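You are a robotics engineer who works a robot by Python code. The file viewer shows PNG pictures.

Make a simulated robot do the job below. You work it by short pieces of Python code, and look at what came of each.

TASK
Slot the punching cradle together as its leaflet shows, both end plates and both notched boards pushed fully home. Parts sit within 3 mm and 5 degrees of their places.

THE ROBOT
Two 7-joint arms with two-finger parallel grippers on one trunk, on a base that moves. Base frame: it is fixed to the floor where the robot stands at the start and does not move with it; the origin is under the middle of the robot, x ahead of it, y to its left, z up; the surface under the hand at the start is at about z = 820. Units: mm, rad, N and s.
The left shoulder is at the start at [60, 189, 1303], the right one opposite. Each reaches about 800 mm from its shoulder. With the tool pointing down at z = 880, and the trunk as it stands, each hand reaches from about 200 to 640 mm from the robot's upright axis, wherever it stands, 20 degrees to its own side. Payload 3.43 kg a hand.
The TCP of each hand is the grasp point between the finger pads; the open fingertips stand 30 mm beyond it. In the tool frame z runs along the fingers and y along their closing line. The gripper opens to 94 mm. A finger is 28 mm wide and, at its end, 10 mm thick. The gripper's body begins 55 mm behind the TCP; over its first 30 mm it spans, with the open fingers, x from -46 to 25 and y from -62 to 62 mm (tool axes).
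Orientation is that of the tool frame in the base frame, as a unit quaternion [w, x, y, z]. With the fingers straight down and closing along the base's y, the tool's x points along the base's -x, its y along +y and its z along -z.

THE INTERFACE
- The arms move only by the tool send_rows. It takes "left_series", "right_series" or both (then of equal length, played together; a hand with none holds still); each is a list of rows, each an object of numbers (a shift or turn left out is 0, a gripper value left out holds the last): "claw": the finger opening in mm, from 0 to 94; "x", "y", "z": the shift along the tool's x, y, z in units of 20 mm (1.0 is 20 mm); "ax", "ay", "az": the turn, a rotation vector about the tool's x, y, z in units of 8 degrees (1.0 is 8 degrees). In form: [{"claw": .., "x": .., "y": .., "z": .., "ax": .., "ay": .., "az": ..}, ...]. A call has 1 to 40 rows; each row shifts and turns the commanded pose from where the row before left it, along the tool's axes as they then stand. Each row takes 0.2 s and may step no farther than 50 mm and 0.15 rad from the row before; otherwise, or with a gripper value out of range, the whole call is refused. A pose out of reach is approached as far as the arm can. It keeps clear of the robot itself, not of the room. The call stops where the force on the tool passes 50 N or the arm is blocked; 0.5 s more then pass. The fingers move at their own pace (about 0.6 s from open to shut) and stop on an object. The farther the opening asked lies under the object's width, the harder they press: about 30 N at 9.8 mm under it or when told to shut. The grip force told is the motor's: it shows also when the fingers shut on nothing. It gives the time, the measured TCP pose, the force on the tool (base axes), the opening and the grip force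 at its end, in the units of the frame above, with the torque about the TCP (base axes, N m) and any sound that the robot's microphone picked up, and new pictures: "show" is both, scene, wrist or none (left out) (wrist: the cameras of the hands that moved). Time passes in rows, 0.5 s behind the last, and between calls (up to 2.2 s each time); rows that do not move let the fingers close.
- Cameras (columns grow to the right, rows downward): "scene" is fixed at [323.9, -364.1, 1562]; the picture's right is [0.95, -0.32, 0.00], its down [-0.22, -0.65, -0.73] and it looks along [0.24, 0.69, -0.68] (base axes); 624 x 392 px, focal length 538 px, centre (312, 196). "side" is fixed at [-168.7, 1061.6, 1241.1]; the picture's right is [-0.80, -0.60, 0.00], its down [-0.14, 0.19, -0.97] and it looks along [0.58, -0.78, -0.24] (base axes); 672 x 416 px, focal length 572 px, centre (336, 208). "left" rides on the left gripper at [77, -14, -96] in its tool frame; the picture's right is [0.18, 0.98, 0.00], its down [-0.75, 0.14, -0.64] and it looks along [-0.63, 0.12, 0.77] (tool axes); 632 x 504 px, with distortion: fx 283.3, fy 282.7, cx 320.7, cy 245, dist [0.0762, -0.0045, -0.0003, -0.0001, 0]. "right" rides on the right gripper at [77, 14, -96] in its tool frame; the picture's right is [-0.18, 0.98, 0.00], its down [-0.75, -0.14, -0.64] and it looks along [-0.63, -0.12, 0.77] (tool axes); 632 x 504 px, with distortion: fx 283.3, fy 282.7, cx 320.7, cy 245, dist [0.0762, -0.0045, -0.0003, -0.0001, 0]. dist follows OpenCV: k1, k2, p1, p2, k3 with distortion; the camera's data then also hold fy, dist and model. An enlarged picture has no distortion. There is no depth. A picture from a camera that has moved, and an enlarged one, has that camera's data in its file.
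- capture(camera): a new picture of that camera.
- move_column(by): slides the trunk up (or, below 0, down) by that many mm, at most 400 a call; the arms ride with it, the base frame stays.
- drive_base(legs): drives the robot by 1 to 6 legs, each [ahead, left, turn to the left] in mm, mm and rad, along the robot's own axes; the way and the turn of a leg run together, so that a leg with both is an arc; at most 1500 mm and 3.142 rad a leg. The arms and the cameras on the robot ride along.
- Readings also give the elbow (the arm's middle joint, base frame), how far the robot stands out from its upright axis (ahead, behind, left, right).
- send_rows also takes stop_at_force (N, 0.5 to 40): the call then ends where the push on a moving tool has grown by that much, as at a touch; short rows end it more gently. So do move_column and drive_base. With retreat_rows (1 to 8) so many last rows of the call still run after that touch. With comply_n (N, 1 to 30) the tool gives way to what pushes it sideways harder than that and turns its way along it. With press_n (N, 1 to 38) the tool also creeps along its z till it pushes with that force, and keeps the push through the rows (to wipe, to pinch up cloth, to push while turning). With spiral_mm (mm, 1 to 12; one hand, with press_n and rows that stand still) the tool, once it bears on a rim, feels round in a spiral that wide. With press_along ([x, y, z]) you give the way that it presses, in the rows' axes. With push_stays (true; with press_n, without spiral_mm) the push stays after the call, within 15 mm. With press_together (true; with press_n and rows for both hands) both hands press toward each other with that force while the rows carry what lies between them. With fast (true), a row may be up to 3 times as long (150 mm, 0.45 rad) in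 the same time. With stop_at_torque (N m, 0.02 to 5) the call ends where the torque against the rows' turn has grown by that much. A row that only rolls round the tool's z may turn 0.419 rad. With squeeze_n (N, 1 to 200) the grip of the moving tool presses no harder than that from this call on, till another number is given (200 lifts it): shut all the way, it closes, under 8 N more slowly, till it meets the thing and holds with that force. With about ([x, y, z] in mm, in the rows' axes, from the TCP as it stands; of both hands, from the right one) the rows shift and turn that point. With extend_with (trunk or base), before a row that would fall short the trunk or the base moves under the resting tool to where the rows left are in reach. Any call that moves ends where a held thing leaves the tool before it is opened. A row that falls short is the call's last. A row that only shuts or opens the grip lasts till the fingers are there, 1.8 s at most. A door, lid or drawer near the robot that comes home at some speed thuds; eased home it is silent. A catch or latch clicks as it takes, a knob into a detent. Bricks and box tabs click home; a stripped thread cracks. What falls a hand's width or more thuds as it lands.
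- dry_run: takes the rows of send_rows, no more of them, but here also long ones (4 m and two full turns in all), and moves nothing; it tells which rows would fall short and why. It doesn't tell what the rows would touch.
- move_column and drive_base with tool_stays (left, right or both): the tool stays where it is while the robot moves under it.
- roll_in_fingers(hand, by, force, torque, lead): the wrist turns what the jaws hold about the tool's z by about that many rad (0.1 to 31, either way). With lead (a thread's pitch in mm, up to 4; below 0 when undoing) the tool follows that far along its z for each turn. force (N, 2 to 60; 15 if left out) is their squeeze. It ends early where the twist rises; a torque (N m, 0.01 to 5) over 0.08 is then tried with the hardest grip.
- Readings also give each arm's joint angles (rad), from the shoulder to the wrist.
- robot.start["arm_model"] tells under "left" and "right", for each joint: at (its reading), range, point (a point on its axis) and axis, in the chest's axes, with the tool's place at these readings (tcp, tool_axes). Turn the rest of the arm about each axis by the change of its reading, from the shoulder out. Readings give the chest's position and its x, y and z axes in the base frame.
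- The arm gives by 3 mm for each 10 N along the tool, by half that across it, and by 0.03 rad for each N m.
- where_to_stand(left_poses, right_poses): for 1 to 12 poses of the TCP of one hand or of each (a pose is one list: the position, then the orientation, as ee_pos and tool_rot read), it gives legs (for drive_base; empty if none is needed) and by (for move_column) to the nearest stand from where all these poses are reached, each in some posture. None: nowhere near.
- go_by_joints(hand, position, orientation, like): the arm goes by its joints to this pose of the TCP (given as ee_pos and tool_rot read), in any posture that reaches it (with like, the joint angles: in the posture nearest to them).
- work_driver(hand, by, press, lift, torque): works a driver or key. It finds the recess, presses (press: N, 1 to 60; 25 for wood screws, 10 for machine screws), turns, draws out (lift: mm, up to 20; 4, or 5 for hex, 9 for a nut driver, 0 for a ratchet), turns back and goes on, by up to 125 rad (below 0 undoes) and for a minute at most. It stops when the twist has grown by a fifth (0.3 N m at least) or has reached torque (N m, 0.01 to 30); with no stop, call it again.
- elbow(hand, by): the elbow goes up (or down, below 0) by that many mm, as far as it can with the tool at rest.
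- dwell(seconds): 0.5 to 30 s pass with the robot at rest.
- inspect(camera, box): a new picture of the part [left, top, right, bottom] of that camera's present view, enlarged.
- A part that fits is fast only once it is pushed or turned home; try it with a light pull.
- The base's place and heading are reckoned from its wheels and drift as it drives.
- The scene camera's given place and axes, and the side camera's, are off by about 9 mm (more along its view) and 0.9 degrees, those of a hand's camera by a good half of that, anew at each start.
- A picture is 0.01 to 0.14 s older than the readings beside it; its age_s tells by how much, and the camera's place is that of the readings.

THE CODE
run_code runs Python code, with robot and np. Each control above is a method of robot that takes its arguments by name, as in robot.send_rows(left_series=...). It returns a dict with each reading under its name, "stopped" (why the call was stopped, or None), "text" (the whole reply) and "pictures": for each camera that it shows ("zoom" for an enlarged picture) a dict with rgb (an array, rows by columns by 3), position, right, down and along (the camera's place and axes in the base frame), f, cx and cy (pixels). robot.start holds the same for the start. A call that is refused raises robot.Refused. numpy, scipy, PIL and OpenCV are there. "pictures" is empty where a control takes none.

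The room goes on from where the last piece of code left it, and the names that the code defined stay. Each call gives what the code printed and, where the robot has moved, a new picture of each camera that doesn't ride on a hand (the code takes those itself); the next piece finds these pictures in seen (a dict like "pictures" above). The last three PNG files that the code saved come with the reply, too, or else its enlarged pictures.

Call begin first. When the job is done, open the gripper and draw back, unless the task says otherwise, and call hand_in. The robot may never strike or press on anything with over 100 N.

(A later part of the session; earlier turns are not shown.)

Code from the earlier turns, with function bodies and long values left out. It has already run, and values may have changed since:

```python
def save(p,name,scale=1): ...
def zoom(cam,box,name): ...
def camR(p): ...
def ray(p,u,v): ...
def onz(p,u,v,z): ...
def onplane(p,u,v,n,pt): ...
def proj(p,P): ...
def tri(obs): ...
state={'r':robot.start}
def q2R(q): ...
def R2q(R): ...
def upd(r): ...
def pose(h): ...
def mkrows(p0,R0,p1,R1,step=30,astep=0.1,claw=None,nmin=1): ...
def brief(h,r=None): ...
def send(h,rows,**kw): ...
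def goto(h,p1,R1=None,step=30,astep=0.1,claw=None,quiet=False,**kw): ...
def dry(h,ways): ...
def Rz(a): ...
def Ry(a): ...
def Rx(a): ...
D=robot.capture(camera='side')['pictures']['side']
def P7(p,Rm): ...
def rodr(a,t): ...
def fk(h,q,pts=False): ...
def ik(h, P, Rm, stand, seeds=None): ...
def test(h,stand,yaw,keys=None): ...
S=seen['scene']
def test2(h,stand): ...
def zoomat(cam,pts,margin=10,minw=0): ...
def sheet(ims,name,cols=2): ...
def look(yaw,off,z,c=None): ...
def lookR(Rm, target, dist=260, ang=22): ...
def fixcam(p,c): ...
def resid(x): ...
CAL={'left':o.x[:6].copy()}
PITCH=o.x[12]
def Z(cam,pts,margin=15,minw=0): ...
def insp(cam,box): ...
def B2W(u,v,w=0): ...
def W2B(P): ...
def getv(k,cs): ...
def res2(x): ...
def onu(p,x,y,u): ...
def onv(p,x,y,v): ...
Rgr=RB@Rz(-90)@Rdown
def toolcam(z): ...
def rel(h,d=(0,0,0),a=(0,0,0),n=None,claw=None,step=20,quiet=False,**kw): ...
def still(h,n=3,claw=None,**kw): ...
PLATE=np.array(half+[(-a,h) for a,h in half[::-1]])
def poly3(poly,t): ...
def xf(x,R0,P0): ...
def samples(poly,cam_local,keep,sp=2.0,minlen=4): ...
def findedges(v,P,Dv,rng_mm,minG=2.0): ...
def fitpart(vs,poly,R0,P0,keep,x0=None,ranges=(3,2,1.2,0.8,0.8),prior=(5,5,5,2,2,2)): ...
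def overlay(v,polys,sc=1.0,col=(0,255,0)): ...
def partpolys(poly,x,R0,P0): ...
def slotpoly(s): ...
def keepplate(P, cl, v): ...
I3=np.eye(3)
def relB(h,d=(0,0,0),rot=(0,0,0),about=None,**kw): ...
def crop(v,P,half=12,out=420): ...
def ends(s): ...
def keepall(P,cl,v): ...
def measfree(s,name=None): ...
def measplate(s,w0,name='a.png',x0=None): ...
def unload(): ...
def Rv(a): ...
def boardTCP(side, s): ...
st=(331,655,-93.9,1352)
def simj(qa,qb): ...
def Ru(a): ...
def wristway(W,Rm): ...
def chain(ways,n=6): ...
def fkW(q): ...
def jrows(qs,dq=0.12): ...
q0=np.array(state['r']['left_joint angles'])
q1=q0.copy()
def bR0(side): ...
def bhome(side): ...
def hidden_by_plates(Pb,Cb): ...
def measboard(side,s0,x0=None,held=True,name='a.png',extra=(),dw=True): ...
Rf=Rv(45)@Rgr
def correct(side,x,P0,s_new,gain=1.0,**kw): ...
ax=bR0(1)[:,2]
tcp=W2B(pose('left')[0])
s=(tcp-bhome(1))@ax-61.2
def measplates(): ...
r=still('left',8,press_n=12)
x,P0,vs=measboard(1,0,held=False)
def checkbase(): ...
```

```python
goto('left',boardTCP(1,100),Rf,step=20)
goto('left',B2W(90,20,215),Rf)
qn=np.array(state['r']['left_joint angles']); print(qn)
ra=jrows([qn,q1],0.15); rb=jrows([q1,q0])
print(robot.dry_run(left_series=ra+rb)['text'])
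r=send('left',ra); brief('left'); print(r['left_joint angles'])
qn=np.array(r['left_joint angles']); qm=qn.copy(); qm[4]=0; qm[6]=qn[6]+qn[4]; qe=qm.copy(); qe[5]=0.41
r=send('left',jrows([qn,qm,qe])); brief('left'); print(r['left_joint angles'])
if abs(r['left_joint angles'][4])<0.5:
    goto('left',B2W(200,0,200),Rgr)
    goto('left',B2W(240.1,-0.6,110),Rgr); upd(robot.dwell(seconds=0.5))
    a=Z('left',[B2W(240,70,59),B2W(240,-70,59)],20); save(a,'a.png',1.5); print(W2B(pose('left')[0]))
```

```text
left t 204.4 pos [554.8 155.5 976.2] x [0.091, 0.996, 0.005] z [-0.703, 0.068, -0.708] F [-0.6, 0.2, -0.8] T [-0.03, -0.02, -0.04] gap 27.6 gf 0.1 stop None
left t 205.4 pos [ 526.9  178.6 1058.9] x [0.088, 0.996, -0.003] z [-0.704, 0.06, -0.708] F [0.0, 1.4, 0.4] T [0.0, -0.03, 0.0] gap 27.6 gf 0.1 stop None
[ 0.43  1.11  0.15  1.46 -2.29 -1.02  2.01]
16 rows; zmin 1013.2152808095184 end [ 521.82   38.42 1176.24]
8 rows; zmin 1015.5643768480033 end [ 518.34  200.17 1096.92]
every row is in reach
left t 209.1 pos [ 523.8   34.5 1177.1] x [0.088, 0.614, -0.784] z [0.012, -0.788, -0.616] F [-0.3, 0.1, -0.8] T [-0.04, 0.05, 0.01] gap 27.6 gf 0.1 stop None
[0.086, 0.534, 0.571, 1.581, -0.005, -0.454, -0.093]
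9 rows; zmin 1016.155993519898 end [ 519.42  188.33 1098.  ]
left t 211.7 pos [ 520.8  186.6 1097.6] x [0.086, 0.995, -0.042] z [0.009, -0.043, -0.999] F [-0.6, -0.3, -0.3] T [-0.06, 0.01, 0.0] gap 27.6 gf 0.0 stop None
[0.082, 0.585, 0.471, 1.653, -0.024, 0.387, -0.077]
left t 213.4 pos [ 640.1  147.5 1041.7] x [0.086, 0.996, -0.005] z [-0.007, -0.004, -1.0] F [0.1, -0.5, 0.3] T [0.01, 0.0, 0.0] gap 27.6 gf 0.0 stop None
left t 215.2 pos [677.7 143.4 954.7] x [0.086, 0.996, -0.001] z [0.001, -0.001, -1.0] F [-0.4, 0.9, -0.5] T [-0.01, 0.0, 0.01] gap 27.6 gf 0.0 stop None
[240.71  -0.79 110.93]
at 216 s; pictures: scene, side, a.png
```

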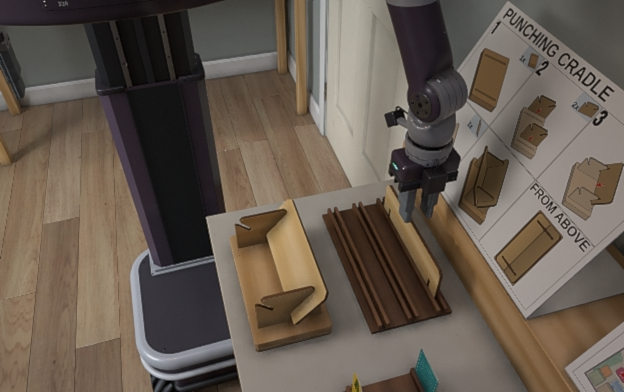

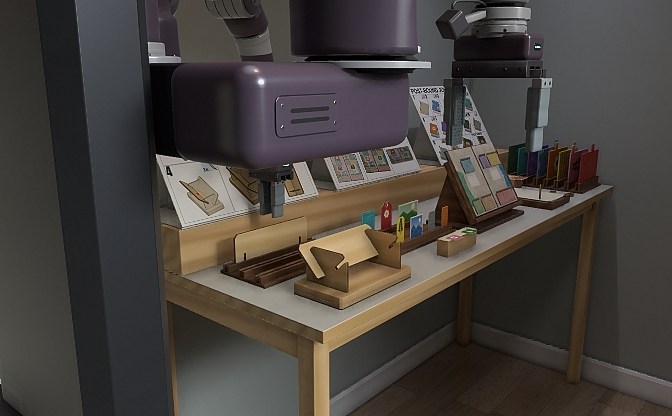

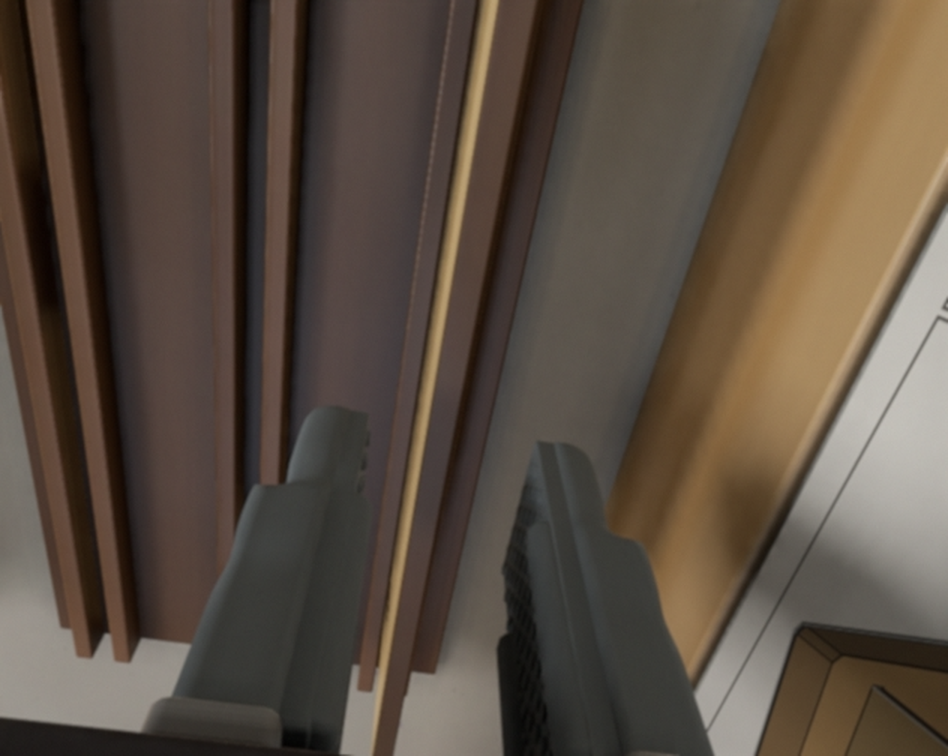

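```python
Sc=fixcam(S,CAL['scene']); Dc=fixcam(D,CAL['side'])
for nm,o_ in (('TL',[(Sc,507,2),(Dc,134,97)]),('BL',[(Sc,406,140),(Dc,184,227)]),('BR',[(Sc,525,318),(Dc,318,194)]),('shelf top corner',[(Sc,403,140),(Dc,180,230)])):
    P,e=tri(o_); print(nm,W2B(P),e)
ta=toolcam(a)
q=np.array([onz(ta,x/1.5,y/1.5,51.8) for x,y in ((499,2),(538,2),(380,748),(398,748))]); print(q)
```

```text
TL [455.78 188.75 338.96] [2.2, 2.2]
BL [304.71 187.53  81.96] [0.88, 0.88]
BR [ 306.12 -228.     83.12] [2.52, 2.52]
shelf top corner [303.78 197.12  76.62] [0.51, 0.51]
[[ 70.57  -3.16  51.8 ]
 [ 71.6    2.59  51.8 ]
 [-96.41  -1.99  51.8 ]
 [-95.56   3.02  51.8 ]]
at 216 s; pictures: none, as the robot has not moved
```

```python
rel('left',(0.3,-0.2,51.8+11),stop_at_force=5)
upd(robot.dwell(seconds=0.5))
a=Z('left',[B2W(240,70,59),B2W(240,-10,59)],20); save(a,'a.png',1.5); print(W2B(pose('left')[0]))
```

```text
left t 218.6 pos [677.7 146.  891.2] x [0.086, 0.996, -0.001] z [0.001, -0.001, -1.0] F [-0.4, -0.7, 0.1] T [0.0, -0.02, -0.01] gap 27.6 gf 0.1 stop None
[240.68   1.82  47.63]
at 219 s; pictures: scene, side, a.png
```

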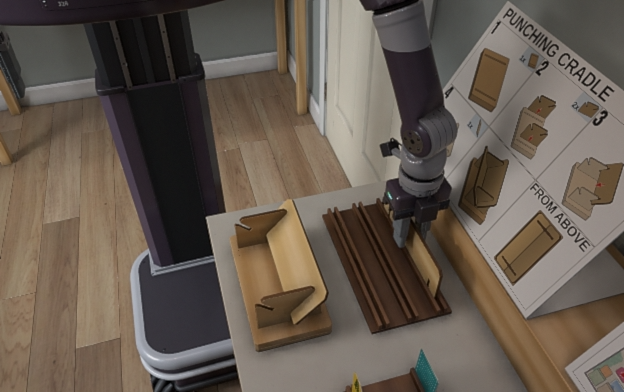

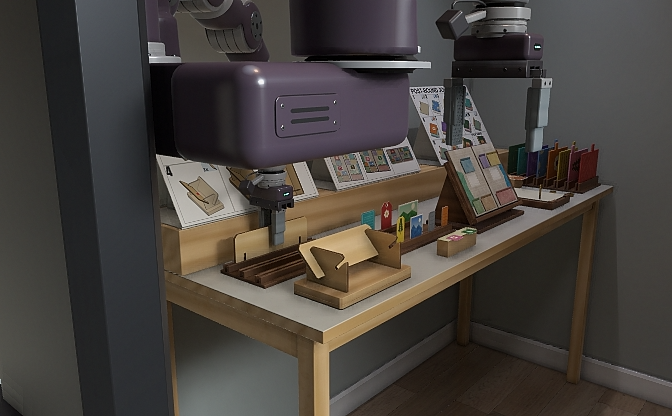

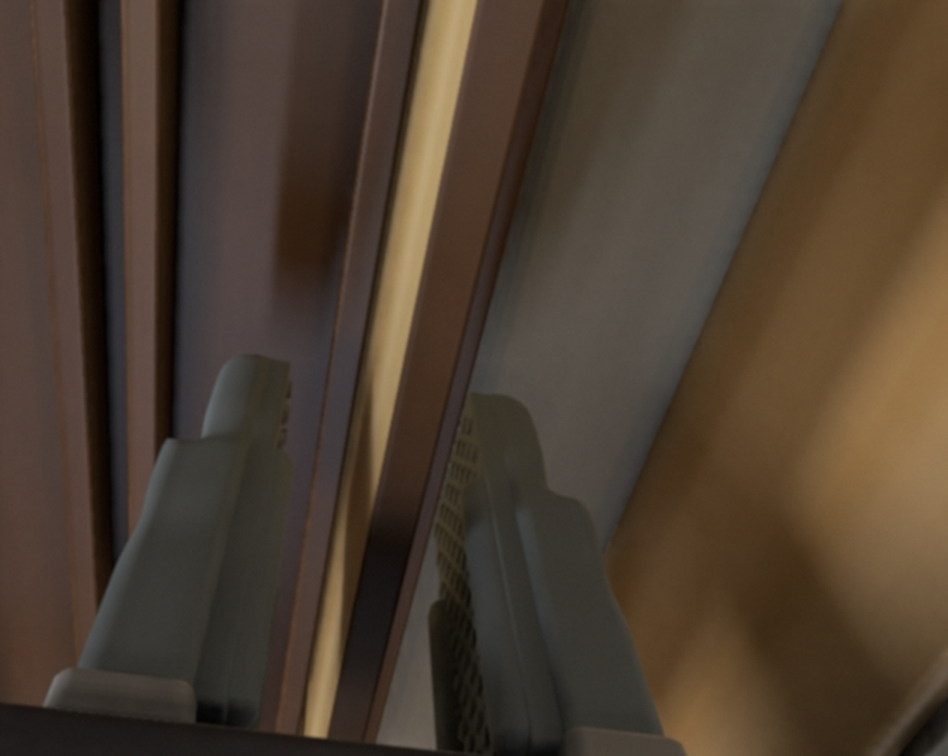

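```python
ta=toolcam(a)
q=np.array([onz(ta,x/1.5,y/1.5,-11.4) for x,y in ((476,2),(543,2),(327,735),(363,737))]); print(q)
yc=q[:,1].mean()
rel('left',(-1.5,yc+0.6 if abs(yc+0.6)>0.5 else 0,0),n=2)
still('left',2,claw=13)
still('left',3,claw=0)
upd(robot.dwell(seconds=0.5)); brief('left')
grip2=W2B(pose('left')[0]); print(grip2)
if np.linalg.norm(state['r']['left_force'])<10:
    r=rel('left',(0,0,-25),n=5,stop_at_force=12)
    if not r['stopped']:
        rel('left',(0,0,-85),n=6)
        goto('left',B2W(200,0,220),Rgr)
        goto('left',B2W(20,30,255),Rgr)
        Rn=Rv(-45)@Rgr
        q0=np.array(state['r']['left_joint angles']); print(q0)
        q1=q0.copy(); q1[5]=-0.5
        q2=ik('left',B2W(-100,10,215),Rn,st,seeds=[[-0.6,1.3,0.14,1.0,2.45,-1.25,-2.15]])[0][1]; print(q2)
        rows1=jrows([q0,q1]); rows2=jrows([q1,q2],0.15)
        p2,R2=fkW(q2)
        print(robot.dry_run(left_series=rows1+rows2+mkrows(p2,R2,boardTCP(-1,100),Rn,100,0.4)+mkrows(boardTCP(-1,100),Rn,boardTCP(-1,0),Rn,50,0.4))['text'])
        simj(q1,q2)
```

```text
[[ 66.4   -1.41 -11.4 ]
 [ 67.41   4.2  -11.4 ]
 [-28.07  -1.62 -11.4 ]
 [-27.6    3.94 -11.4 ]]
left t 219.7 pos [677.2 143.6 892.8] x [0.086, 0.996, -0.001] z [0.004, -0.002, -1.0] F [0.8, -1.0, 0.3] T [-0.02, 0.0, 0.0] gap 27.6 gf 0.1 stop None
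left t 220.5 pos [676.8 142.5 892.4] x [0.086, 0.996, -0.001] z [0.001, -0.001, -1.0] F [0.7, 0.2, 1.4] T [0.0, -0.02, 0.04] gap 12.6 gf 0.0 stop None
left t 221.5 pos [677.4 143.4 892. ] x [0.088, 0.996, 0.0] z [0.0, 0.0, -1.0] F [0.0, 0.4, -0.4] T [-0.07, 0.03, -0.02] gap 9.4 gf 29.8 stop None
left t 222.0 pos [677.4 143.4 892. ] x [0.088, 0.996, 0.0] z [0.0, 0.0, -1.0] F [-0.7, -0.5, -0.1] T [-0.03, 0.04, -0.04] gap 9.4 gf 30.0 stop None
[240.62  -0.9   48.13]
left t 223.5 pos [677.3 143.4 917.9] x [0.086, 0.996, 0.0] z [0.003, -0.0, -1.0] F [0.4, 0.8, -0.2] T [0.0, 0.03, -0.02] gap 9.3 gf 29.9 stop None
left t 225.1 pos [ 675.6  141.6 1003. ] x [0.086, 0.996, 0.0] z [0.003, -0.0, -1.0] F [-0.9, 0.1, 0.7] T [0.02, 0.01, -0.02] gap 9.3 gf 30.2 stop None
left t 226.3 pos [ 639.   149.7 1062.7] x [0.086, 0.996, 0.0] z [0.003, -0.0, -1.0] F [-0.2, -0.3, -0.7] T [0.01, 0.0, -0.04] gap 9.3 gf 30.1 stop None
left t 228.7 pos [ 460.4  192.1 1100.5] x [0.095, 0.996, 0.003] z [0.0, 0.003, -1.0] F [0.0, 0.5, -0.7] T [-0.02, -0.03, 0.02] gap 9.3 gf 29.8 stop None
[-0.07  0.59  0.46  1.62  0.    0.47  0.04]
[-0.62  1.23  0.16  1.11  2.48 -1.24 -2.12]
9 rows; zmin 1020.2215481735889 end [ 434.14   26.91 1189.99]
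19 rows; zmin 1016.9723111443984 end [ 336.51  186.71 1059.72]
every row is in reach
0.0 [ 434.14   26.91 1190.  ] min z 1065.0 x 423.0 440.0 y -85.0 164.0
0.12 [ 424.84    2.61 1196.75] min z 1072.0 x 417.0 433.0 y -103.0 136.0
0.25 [ 420.93  -10.26 1197.4 ] min z 1074.0 x 406.0 442.0 y -113.0 119.0
0.38 [ 419.58  -10.05 1190.09] min z 1070.0 x 396.0 456.0 y -113.0 117.0
0.5 [ 417.29    4.06 1174.14] min z 1060.0 x 384.0 467.0 y -104.0 131.0
0.62 [ 410.45   32.04 1150.33] min z 1045.0 x 366.0 468.0 y -83.0 160.0
0.75 [ 395.93   73.03 1120.9 ] min z 1030.0 x 340.0 456.0 y -48.0 200.0
0.88 [ 371.54  125.38 1089.29] min z 1019.0 x 306.0 429.0 y 4.0 247.0
1.0 [ 336.51  186.71 1059.72] min z 1017.0 x 268.0 389.0 y 73.0 297.0
at 229 s; pictures: scene, side
```

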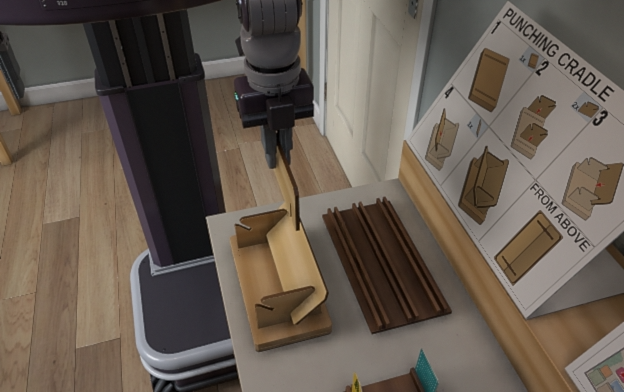

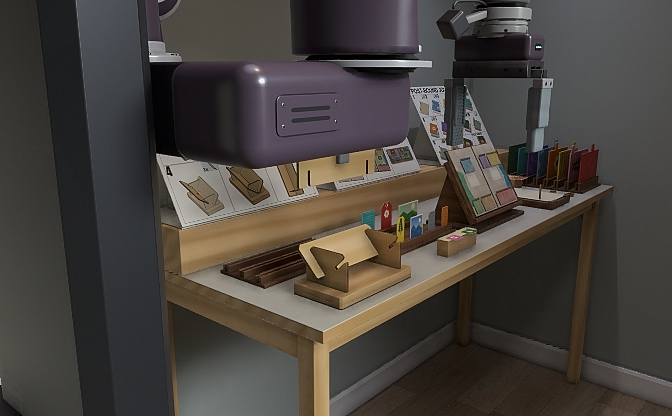

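```python
pr,Rr=pose('right')
goto('right',pr+[-70,10,0],Rr)
r=send('left',rows1); brief('left'); print(r['left_joint angles'])
if r['left_joint angles'][5]<-0.2 and abs(r['left_joint angles'][4])<0.6 and not r['stopped']:
    r=send('left',rows2); brief('left'); print(r['left_joint angles'])
    if not r['stopped'] and r['left_joint angles'][4]>2:
        goto('left',boardTCP(-1,105),Rn,step=20)
        goto('left',boardTCP(-1,76),Rn,step=10,stop_at_force=5)
        x,P0,vs=measboard(-1,72.5)
```

```text
right t 229.9 pos [  20.5  393.2 1180. ] x [0.071, 0.998, -0.0] z [-0.003, 0.0, -1.0] F [-0.1, -0.5, -0.2] T [-0.01, -0.01, -0.01] gap 94.2 gf 0.0 stop None
left t 232.2 pos [ 437.    27.2 1188.1] x [0.034, 0.565, -0.824] z [-0.106, -0.818, -0.565] F [0.8, 0.1, -1.2] T [0.02, 0.0, 0.02] gap 9.3 gf 30.4 stop None
[-0.073, 0.543, 0.541, 1.587, 0.023, -0.499, 0.026]
left t 237.0 pos [ 339.1  188.  1057.3] x [0.086, 0.996, -0.001] z [0.702, -0.062, -0.71] F [-0.2, -0.1, -0.4] T [-0.02, 0.01, 0.0] gap 9.3 gf 30.3 stop None
[-0.623, 1.243, 0.103, 1.178, 2.475, -1.216, -2.101]
left t 238.5 pos [318.3 176.5 980.7] x [0.089, 0.996, 0.002] z [0.705, -0.062, -0.707] F [0.9, 0.2, -0.4] T [-0.01, 0.01, 0.0] gap 9.3 gf 30.4 stop None
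left t 240.1 pos [339.7 173.3 960.1] x [0.091, 0.996, 0.002] z [0.704, -0.062, -0.707] F [-1.7, 0.5, -0.3] T [-0.01, -0.01, -0.04] gap 9.3 gf 30.3 stop None
fit pos [-53.3    0.96  71.72] rot(deg about u,v,w) [ 0.28  0.25 -0.1 ] n 539 med 0.19
board frame: along v 0.86, normal -1.08, drawn out 72.42; rot about v 0.25, normal -0.13, slide axis -0.26
at 241 s; pictures: scene, side, a.png
```

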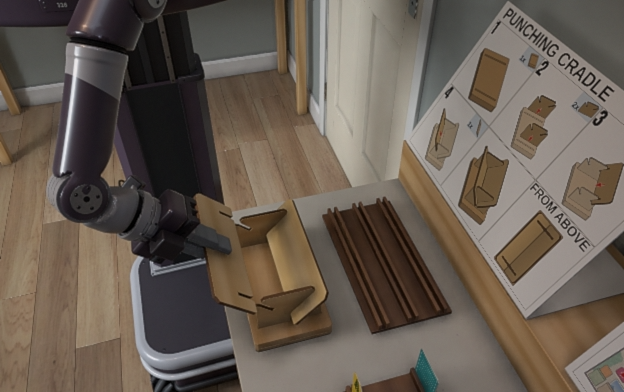

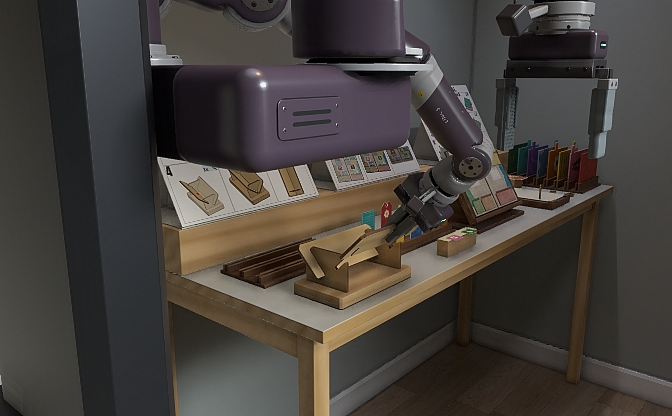

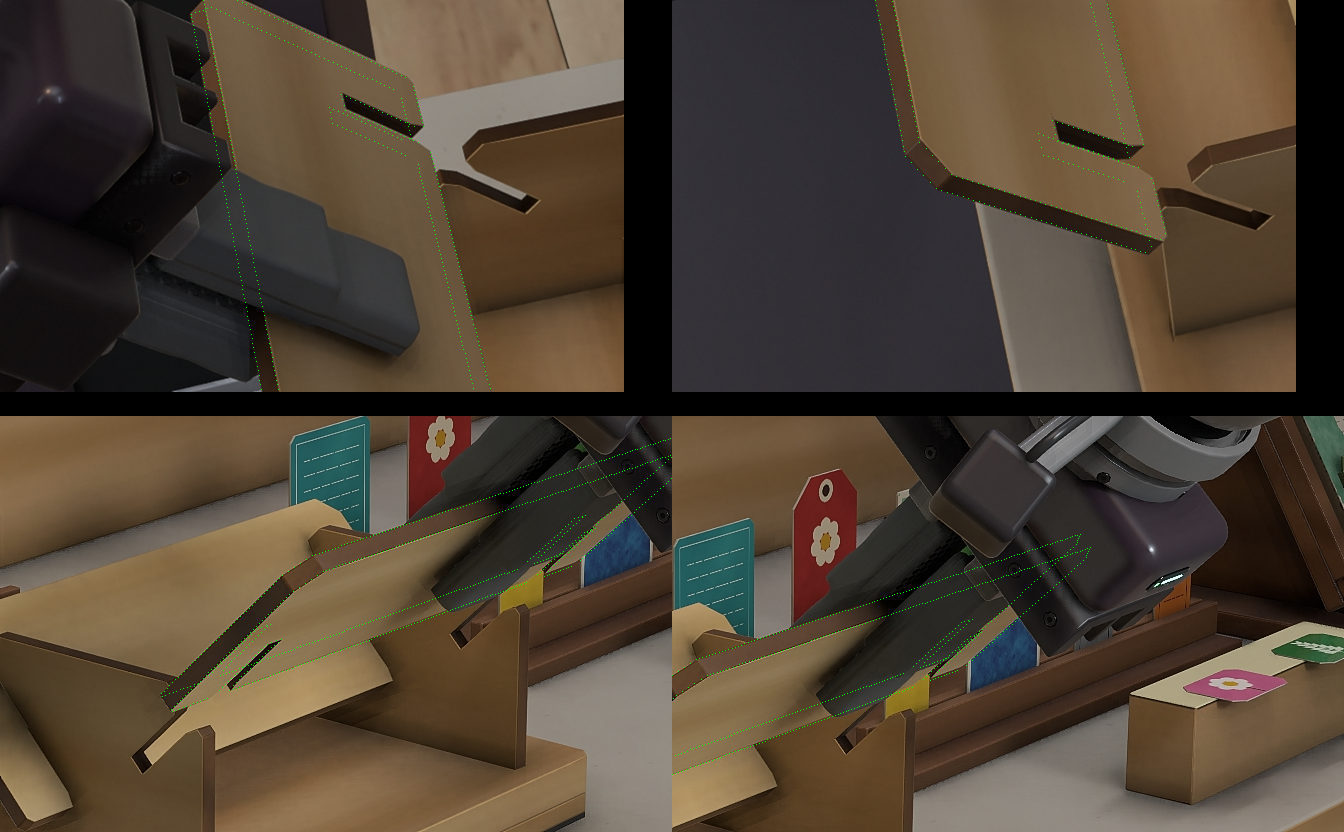

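```python
def bhome(side): return np.array([-0.05+side*3.1,0.25,19.75])
axn=bR0(-1)[:,2]
r=correct(-1,x,P0,62,n=4,stop_at_force=5)
r=relB('left',-axn*26,n=13,stop_at_force=4)
tcp=W2B(pose('left')[0]); s=(tcp-bhome(-1))@axn-63.7; print(s)
x,P0,vs=measboard(-1,s)
```

```text
left t 241.8 pos [344.8 172.1 951.1] x [0.09, 0.996, -0.007] z [0.709, -0.069, -0.702] F [-0.1, -0.5, -0.5] T [-0.02, 0.0, 0.03] gap 9.3 gf 29.4 stop None
left t 245.4 pos [363.5 168.4 933. ] x [0.09, 0.996, -0.005] z [0.71, -0.068, -0.701] F [0.0, 0.1, -0.3] T [0.03, 0.04, -0.07] gap 9.3 gf 29.8 stop None
35.64154759912755
fit pos [-28.66  -1.89  45.23] rot(deg about u,v,w) [-0.23 -0.15 -0.11] n 438 med 0.14
board frame: along v -2.14, normal 0.02, drawn out 36.06; rot about v -0.15, normal 0.24, slide axis 0.09
at 246 s; pictures: scene, side, a.png
```

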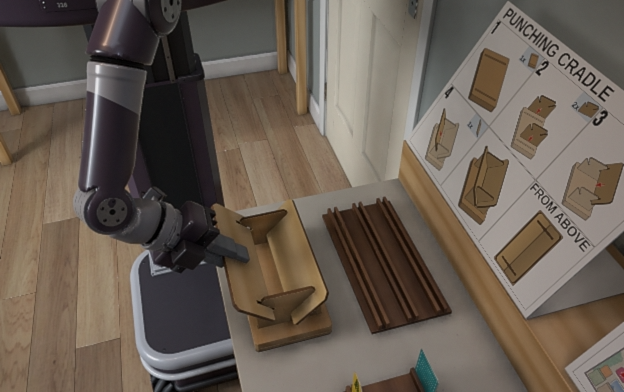

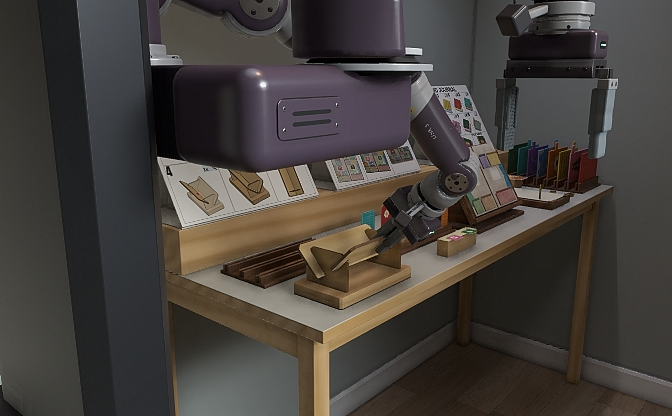

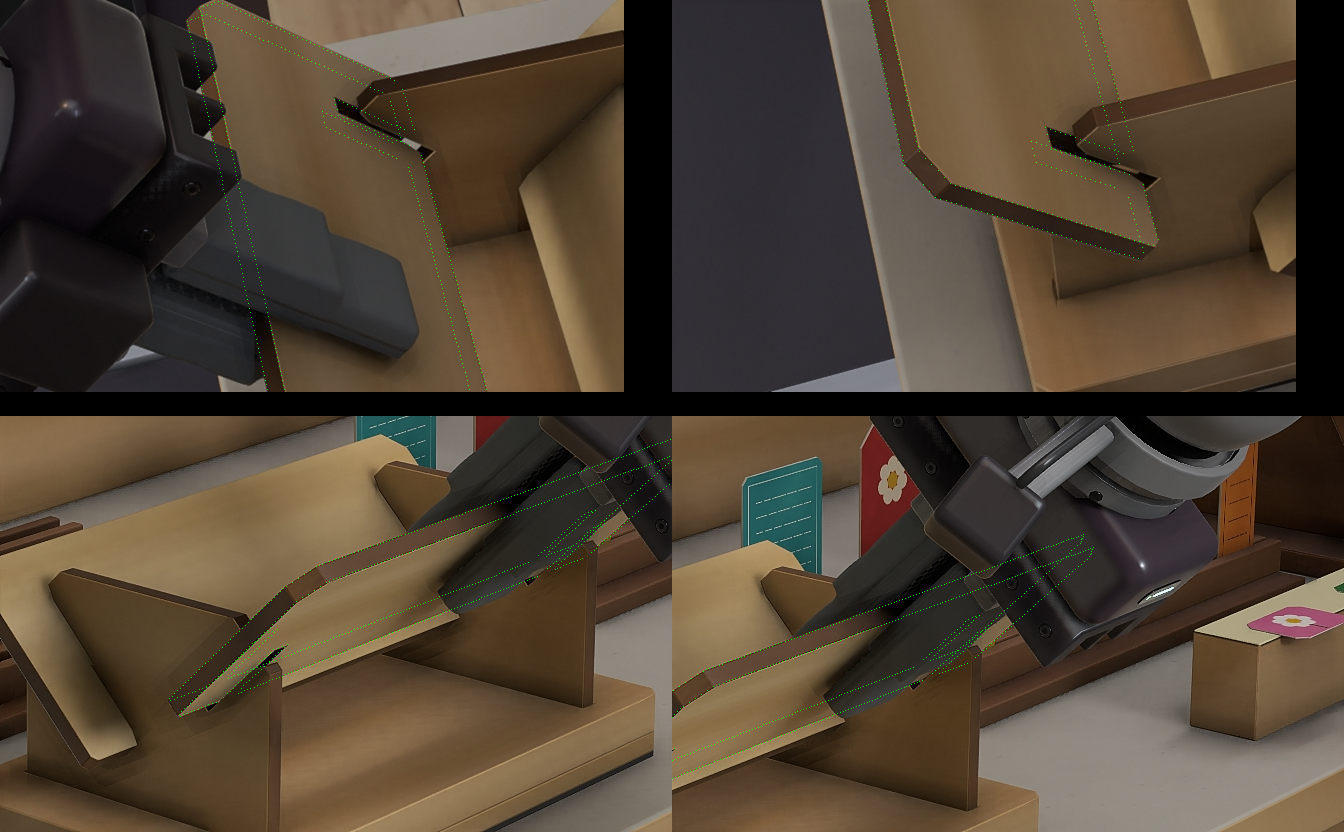

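```python
r=correct(-1,x,P0,33.5,gain=0.6,n=4,stop_at_force=5)
tcp=W2B(pose('left')[0]); s=(tcp-bhome(-1))@axn-63.3; print(s)
x,P0,vs=measboard(-1,s)
```

```text
left t 247.2 pos [365.6 171.4 932.8] x [0.081, 0.997, -0.004] z [0.709, -0.061, -0.702] F [-0.1, 0.5, -1.0] T [-0.02, 0.04, -0.01] gap 9.3 gf 30.3 stop None
34.6094096113617
fit pos [-27.02   0.84  44.31] rot(deg about u,v,w) [-0.18 -0.2   0.36] n 422 med 0.13
board frame: along v 0.59, normal -0.49, drawn out 34.25; rot about v -0.20, normal -0.13, slide axis 0.38
at 248 s; pictures: scene, side, a.png
```

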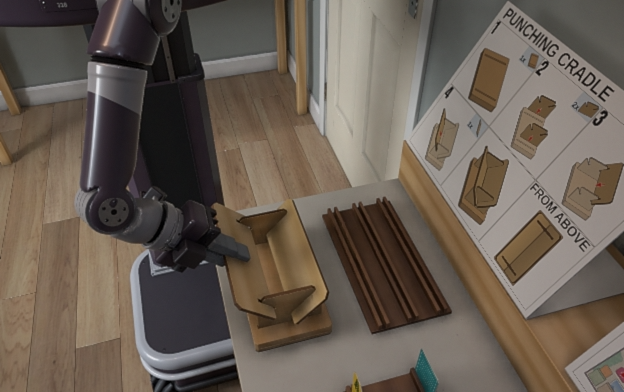

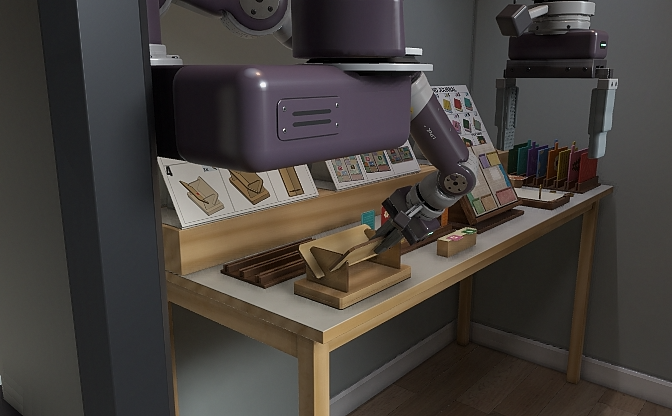

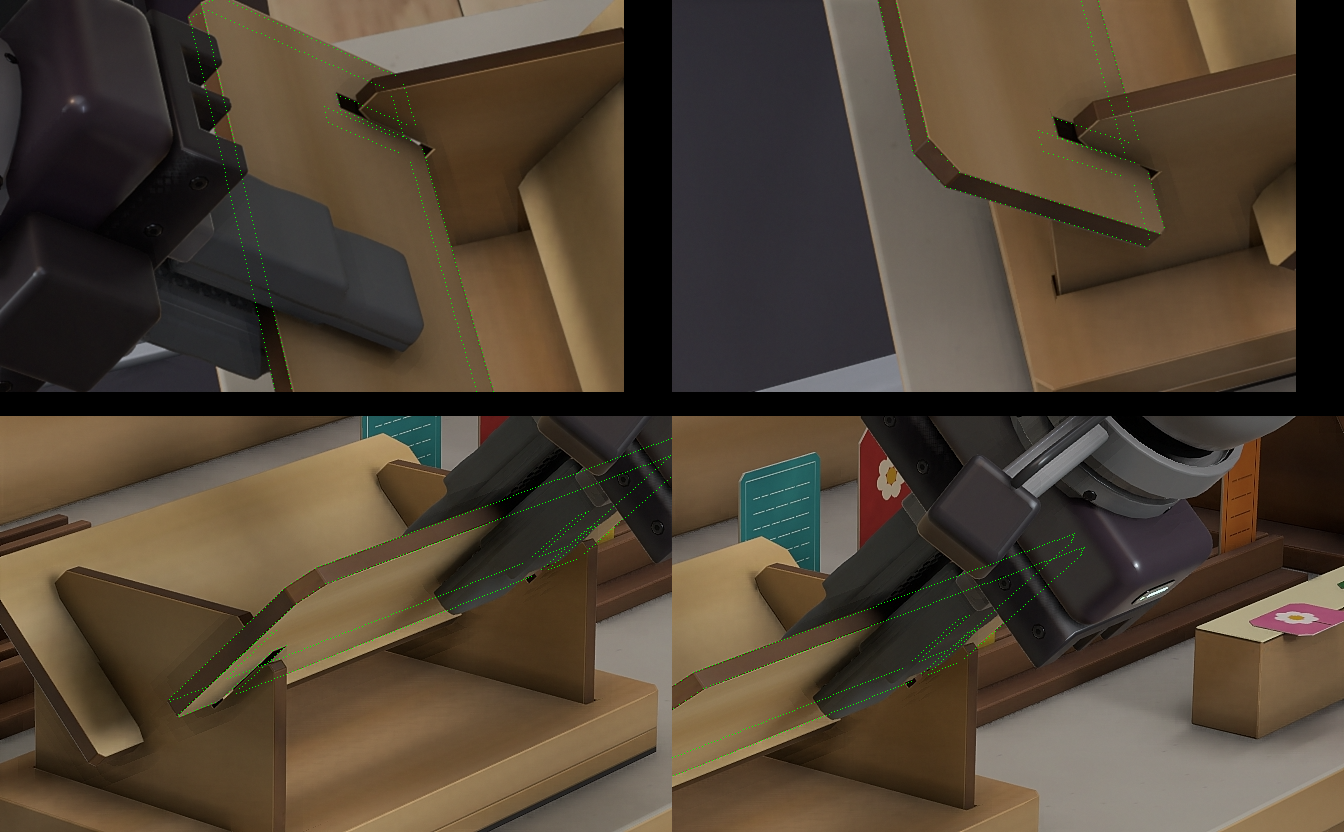

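```python
r=relB('left',-axn*8+np.array([0,-0.3,0])+bR0(-1)[:,1]*0.3,n=8,stop_at_force=7)
if not r['stopped']:
    for k in (10,10):
        r=relB('left',-axn*k,n=8,stop_at_force=7)
        if r['stopped']: break
tcp=W2B(pose('left')[0]); s=(tcp-bhome(-1))@axn-63.5; print(s)
x,P0,vs=measboard(-1,s)
```

```text
left t 249.7 pos [371.2 172.3 926.3] x [0.081, 0.997, -0.004] z [0.712, -0.061, -0.7] F [0.5, 0.0, -0.9] T [0.02, -0.01, 0.0] gap 9.4 gf 30.4 stop None
left t 251.8 pos [377.2 170.2 919.4] x [0.083, 0.997, -0.004] z [0.711, -0.062, -0.7] F [0.2, -0.2, 0.5] T [0.06, -0.02, -0.04] gap 9.3 gf 29.6 stop None
left t 253.8 pos [384.7 170.4 914. ] x [0.082, 0.997, -0.002] z [0.71, -0.06, -0.701] F [0.9, 0.6, 1.4] T [0.08, -0.05, -0.01] gap 9.4 gf 30.3 stop None
7.600619235881169
fit pos [-8.22  0.28 25.2 ] rot(deg about u,v,w) [-0.07 -0.34  0.23] n 336 med 0.1
board frame: along v 0.03, normal -0.27, drawn out 7.44; rot about v -0.34, normal -0.11, slide axis 0.22
at 254 s; pictures: scene, side, a.png
```

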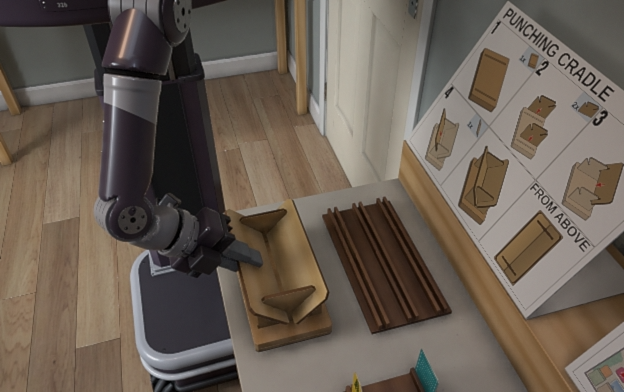

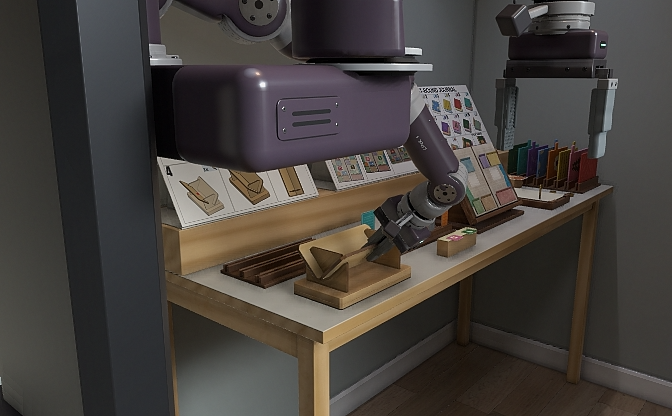

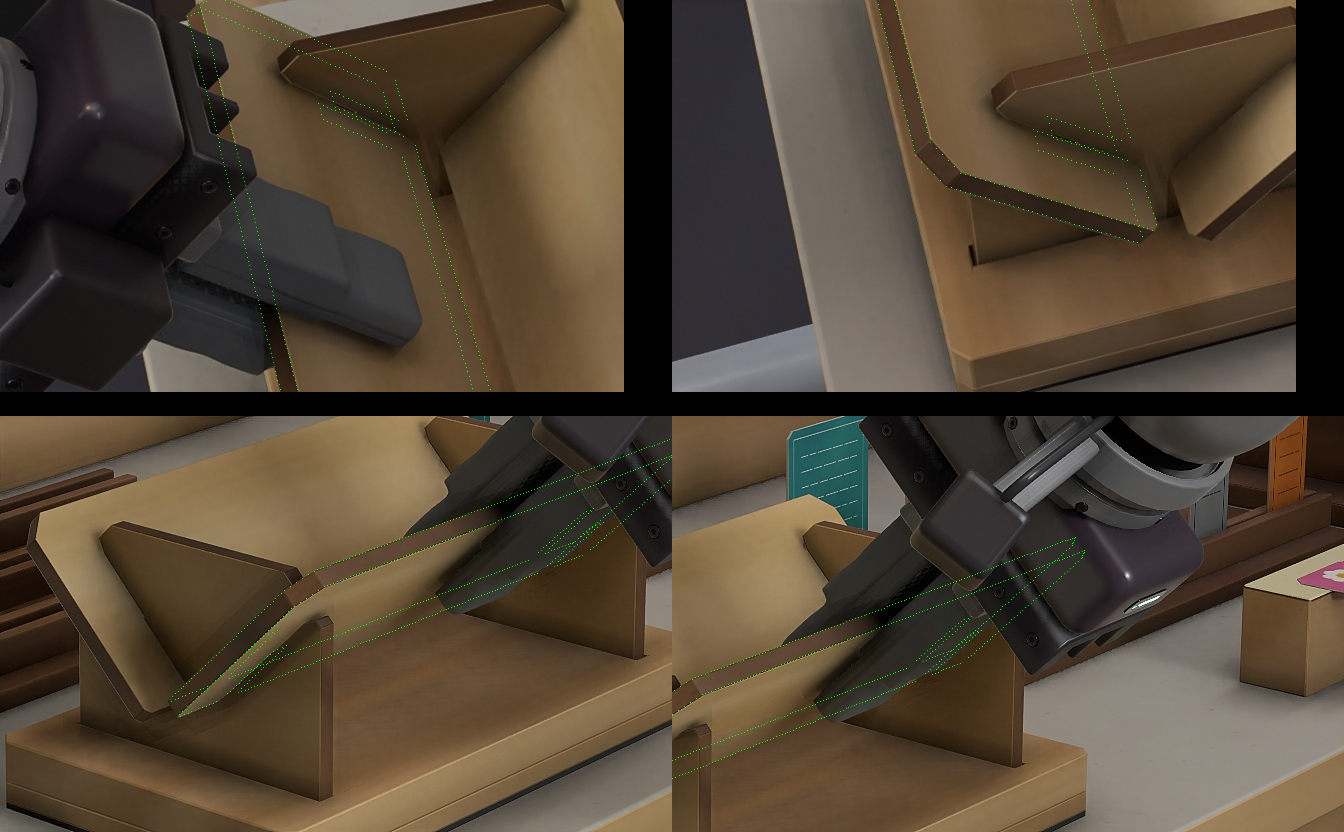

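```python
r=relB('left',-axn*13,n=14,stop_at_force=8)
x,P0,vs=measboard(-1,0,name='b.png')
r=still('left',8,press_n=12)
x,P0,vs=measboard(-1,0)
```

```text
left t 257.5 pos [389.9 168.6 907.6] x [0.08, 0.997, -0.002] z [0.709, -0.058, -0.703] F [-0.2, -0.1, 0.3] T [0.07, -0.01, 0.06] gap 9.4 gf 30.2 stop stopped in row 14 (left hand): the force on the tool changed by as much as was asked; the commanded pose now lies on the row's line, as far along as the tool got
fit pos [-2.62 -0.03 19.96] rot(deg about u,v,w) [-0.06 -0.24  0.37] n 338 med 0.1
board frame: along v -0.28, normal -0.52, drawn out -0.23; rot about v -0.24, normal -0.22, slide axis 0.30
left t 259.9 pos [391.6 168.5 908. ] x [0.085, 0.996, -0.002] z [0.711, -0.063, -0.7] F [-6.6, 2.6, 10.1] T [0.16, -0.03, -0.03] gap 9.4 gf 29.7 stop None
fit pos [-2.13 -0.79 19.7 ] rot(deg about u,v,w) [ 0.03 -0.25  0.  ] n 337 med 0.1
board frame: along v -1.04, normal -0.68, drawn out -0.76; rot about v -0.25, normal -0.02, slide axis -0.02
at 260 s; pictures: scene, side, b.png, a.png
```

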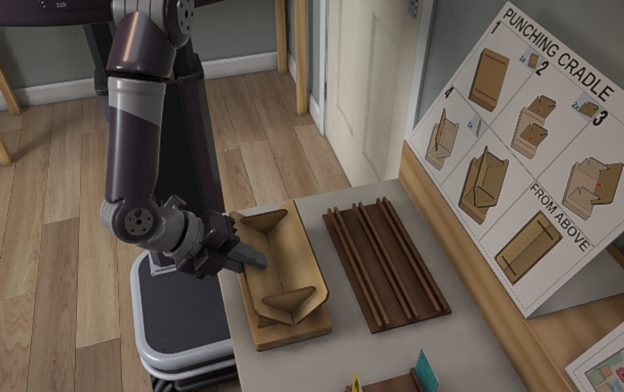

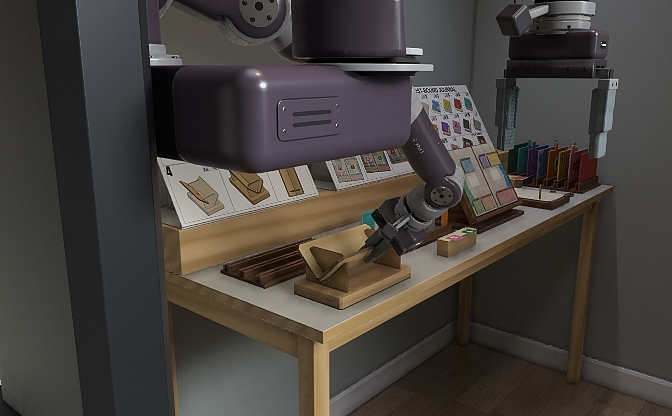

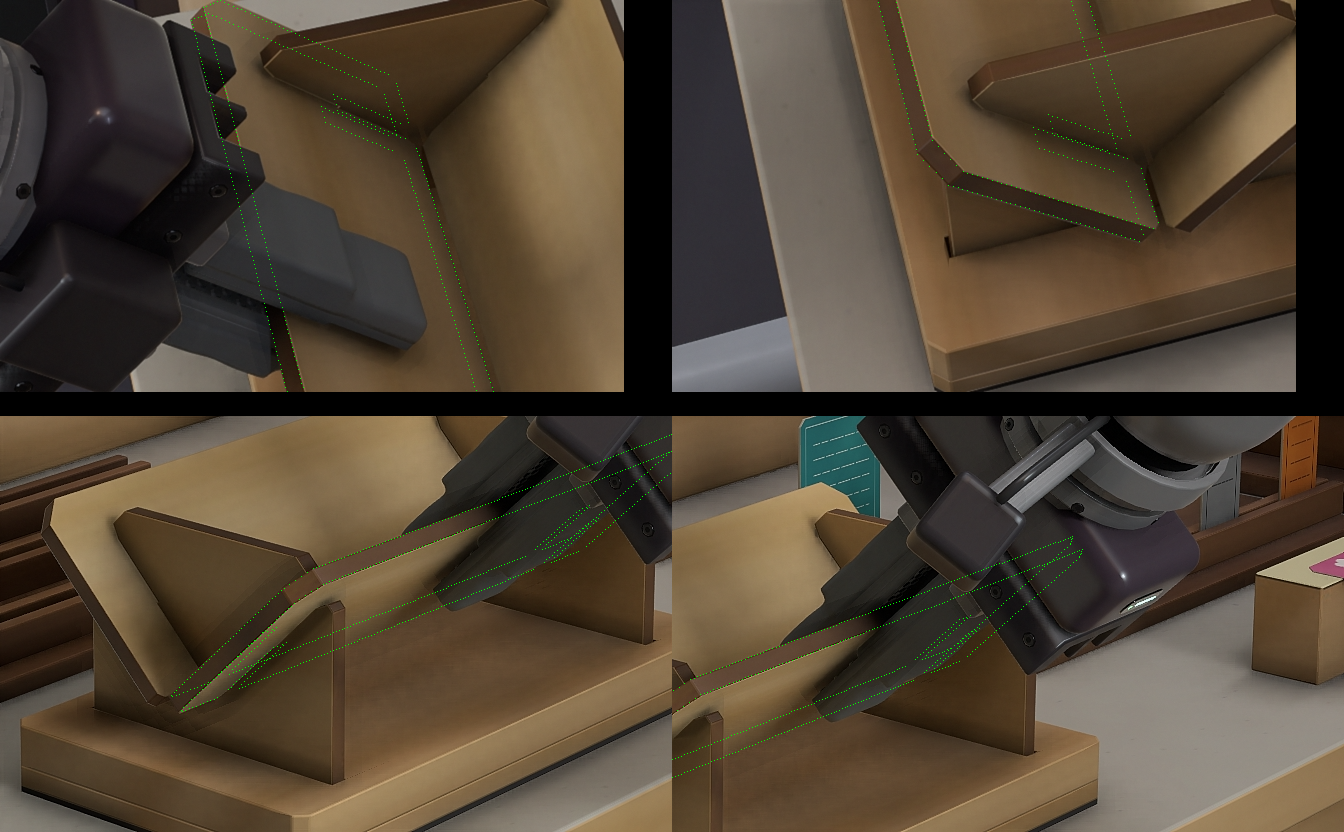

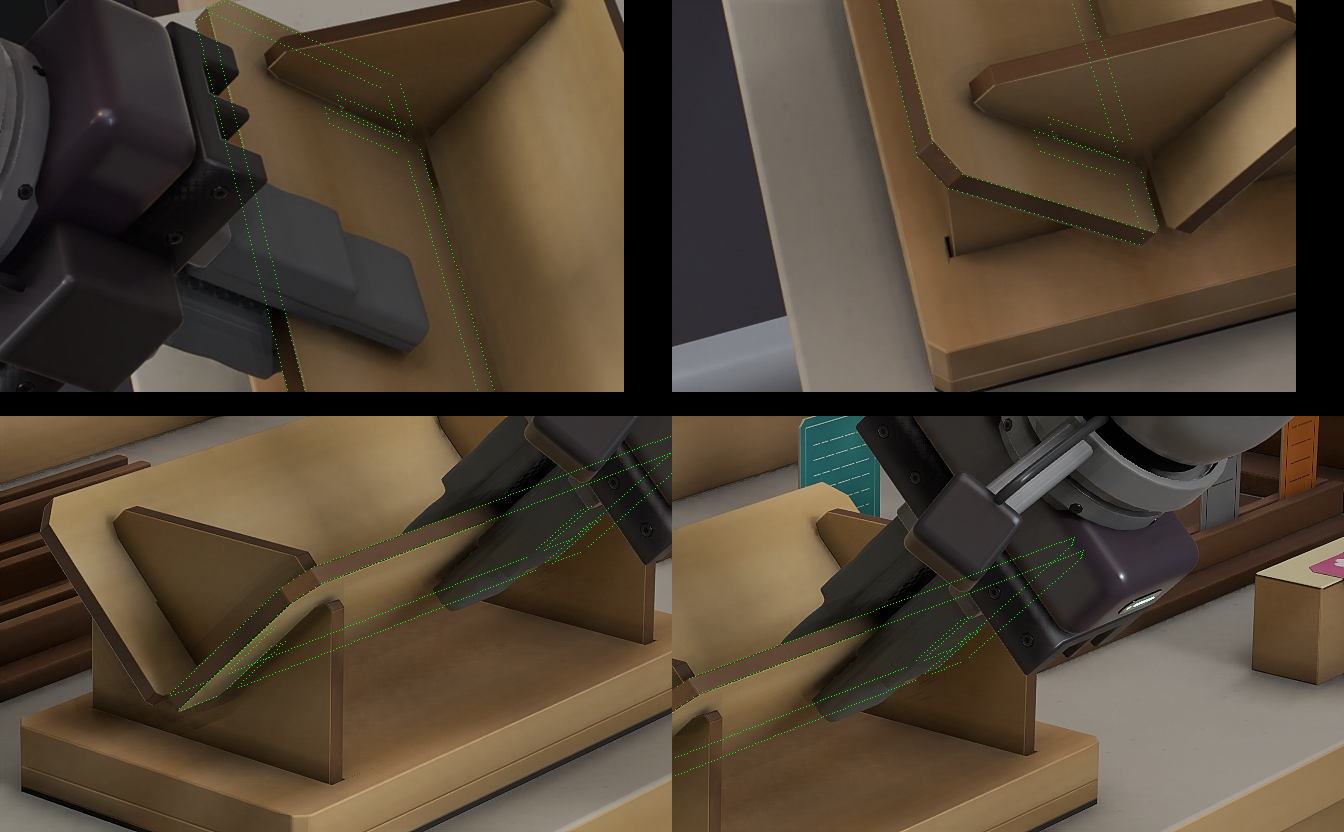

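```python
unload()
relB('left',(0,0.6,0),n=2)
still('left',3,claw=28)
rel('left',(0,0,-75),n=7,stop_at_force=6)
goto('left',B2W(-130,10,200),Rn)
x1,_,_=measboard(1,0,held=False,name='b.png')
x2,_,_=measboard(-1,0,held=False,name='a.png')
def keeptop(P,cl,v): return P[2]>15.5 and (P[2]>77 or (abs(P[0])>50 and P[2]<50 and P[0]<0))
for s_ in(1,-1):
    pts=[B2W(a_*55,s_*PITCH/2,w) for a_ in(-1,1) for w in (-10,80)]
    b=Z('scene',pts,5); c=Z('side',pts,5)
    fitpart([b,c],PLATE,I3,[0,s_*PITCH/2,-14.2],keeptop,ranges=(1.5,1,0.8),prior=(3,1,3,1,1,1))
pts=[B2W(a_*62,v_*118,w) for a_ in(-1,1) for v_ in(-1,1) for w in(-24,75)]
sheet([Z('scene',pts,3),Z('side',pts,3)],'c.png',2)
```

```text
left t 261.3 pos [391.7 168.5 908. ] x [0.086, 0.996, -0.004] z [0.71, -0.064, -0.701] F [-2.9, 2.1, 7.0] T [0.08, -0.04, -0.17] gap 9.4 gf 29.8 stop None
left t 261.9 pos [391.7 169.  908. ] x [0.086, 0.996, -0.004] z [0.71, -0.064, -0.701] F [-0.4, 0.3, 5.2] T [0.06, -0.02, -0.14] gap 9.4 gf 29.9 stop None
left t 262.5 pos [389.3 169.5 907.6] x [0.086, 0.996, -0.004] z [0.71, -0.064, -0.701] F [-0.1, -0.7, 5.6] T [0.11, 0.02, -0.15] gap 9.4 gf 29.5 stop None
left t 263.9 pos [389.6 169.3 907.8] x [0.086, 0.996, -0.004] z [0.71, -0.064, -0.701] F [0.6, 0.0, -0.4] T [0.01, -0.03, -0.01] gap 27.8 gf 0.1 stop None
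left t 267.3 pos [337.9 173.6 958.2] x [0.086, 0.996, -0.004] z [0.71, -0.064, -0.701] F [0.5, -0.8, -0.5] T [-0.02, -0.03, 0.0] gap 27.8 gf 0.0 stop None
left t 268.5 pos [ 308.6  187.8 1043.3] x [0.088, 0.996, -0.002] z [0.705, -0.063, -0.707] F [-0.5, 1.0, -0.7] T [0.01, 0.01, 0.03] gap 27.8 gf 0.0 stop None
fit pos [ 2.27  0.39 21.22] rot(deg about u,v,w) [-0.66  1.13 -1.21] n 478 med 0.22
board frame: along v 0.14, normal 1.60, drawn out 0.49; rot about v 1.13, normal -0.39, slide axis -1.32
fit pos [-2.56 -0.26 19.73] rot(deg about u,v,w) [-0.02  0.18  0.02] n 638 med 0.11
board frame: along v -0.51, normal -0.41, drawn out -0.43; rot about v 0.18, normal 0.00, slide axis 0.02
fit pos [  0.98  84.4  -14.23] rot(deg about u,v,w) [-0.57  0.12 -0.15] n 240 med 0.07
fit pos [  1.06 -85.06 -13.98] rot(deg about u,v,w) [-0.1   0.18 -0.37] n 209 med 0.1
at 269 s; pictures: scene, side, b.png, a.png, c.png
```

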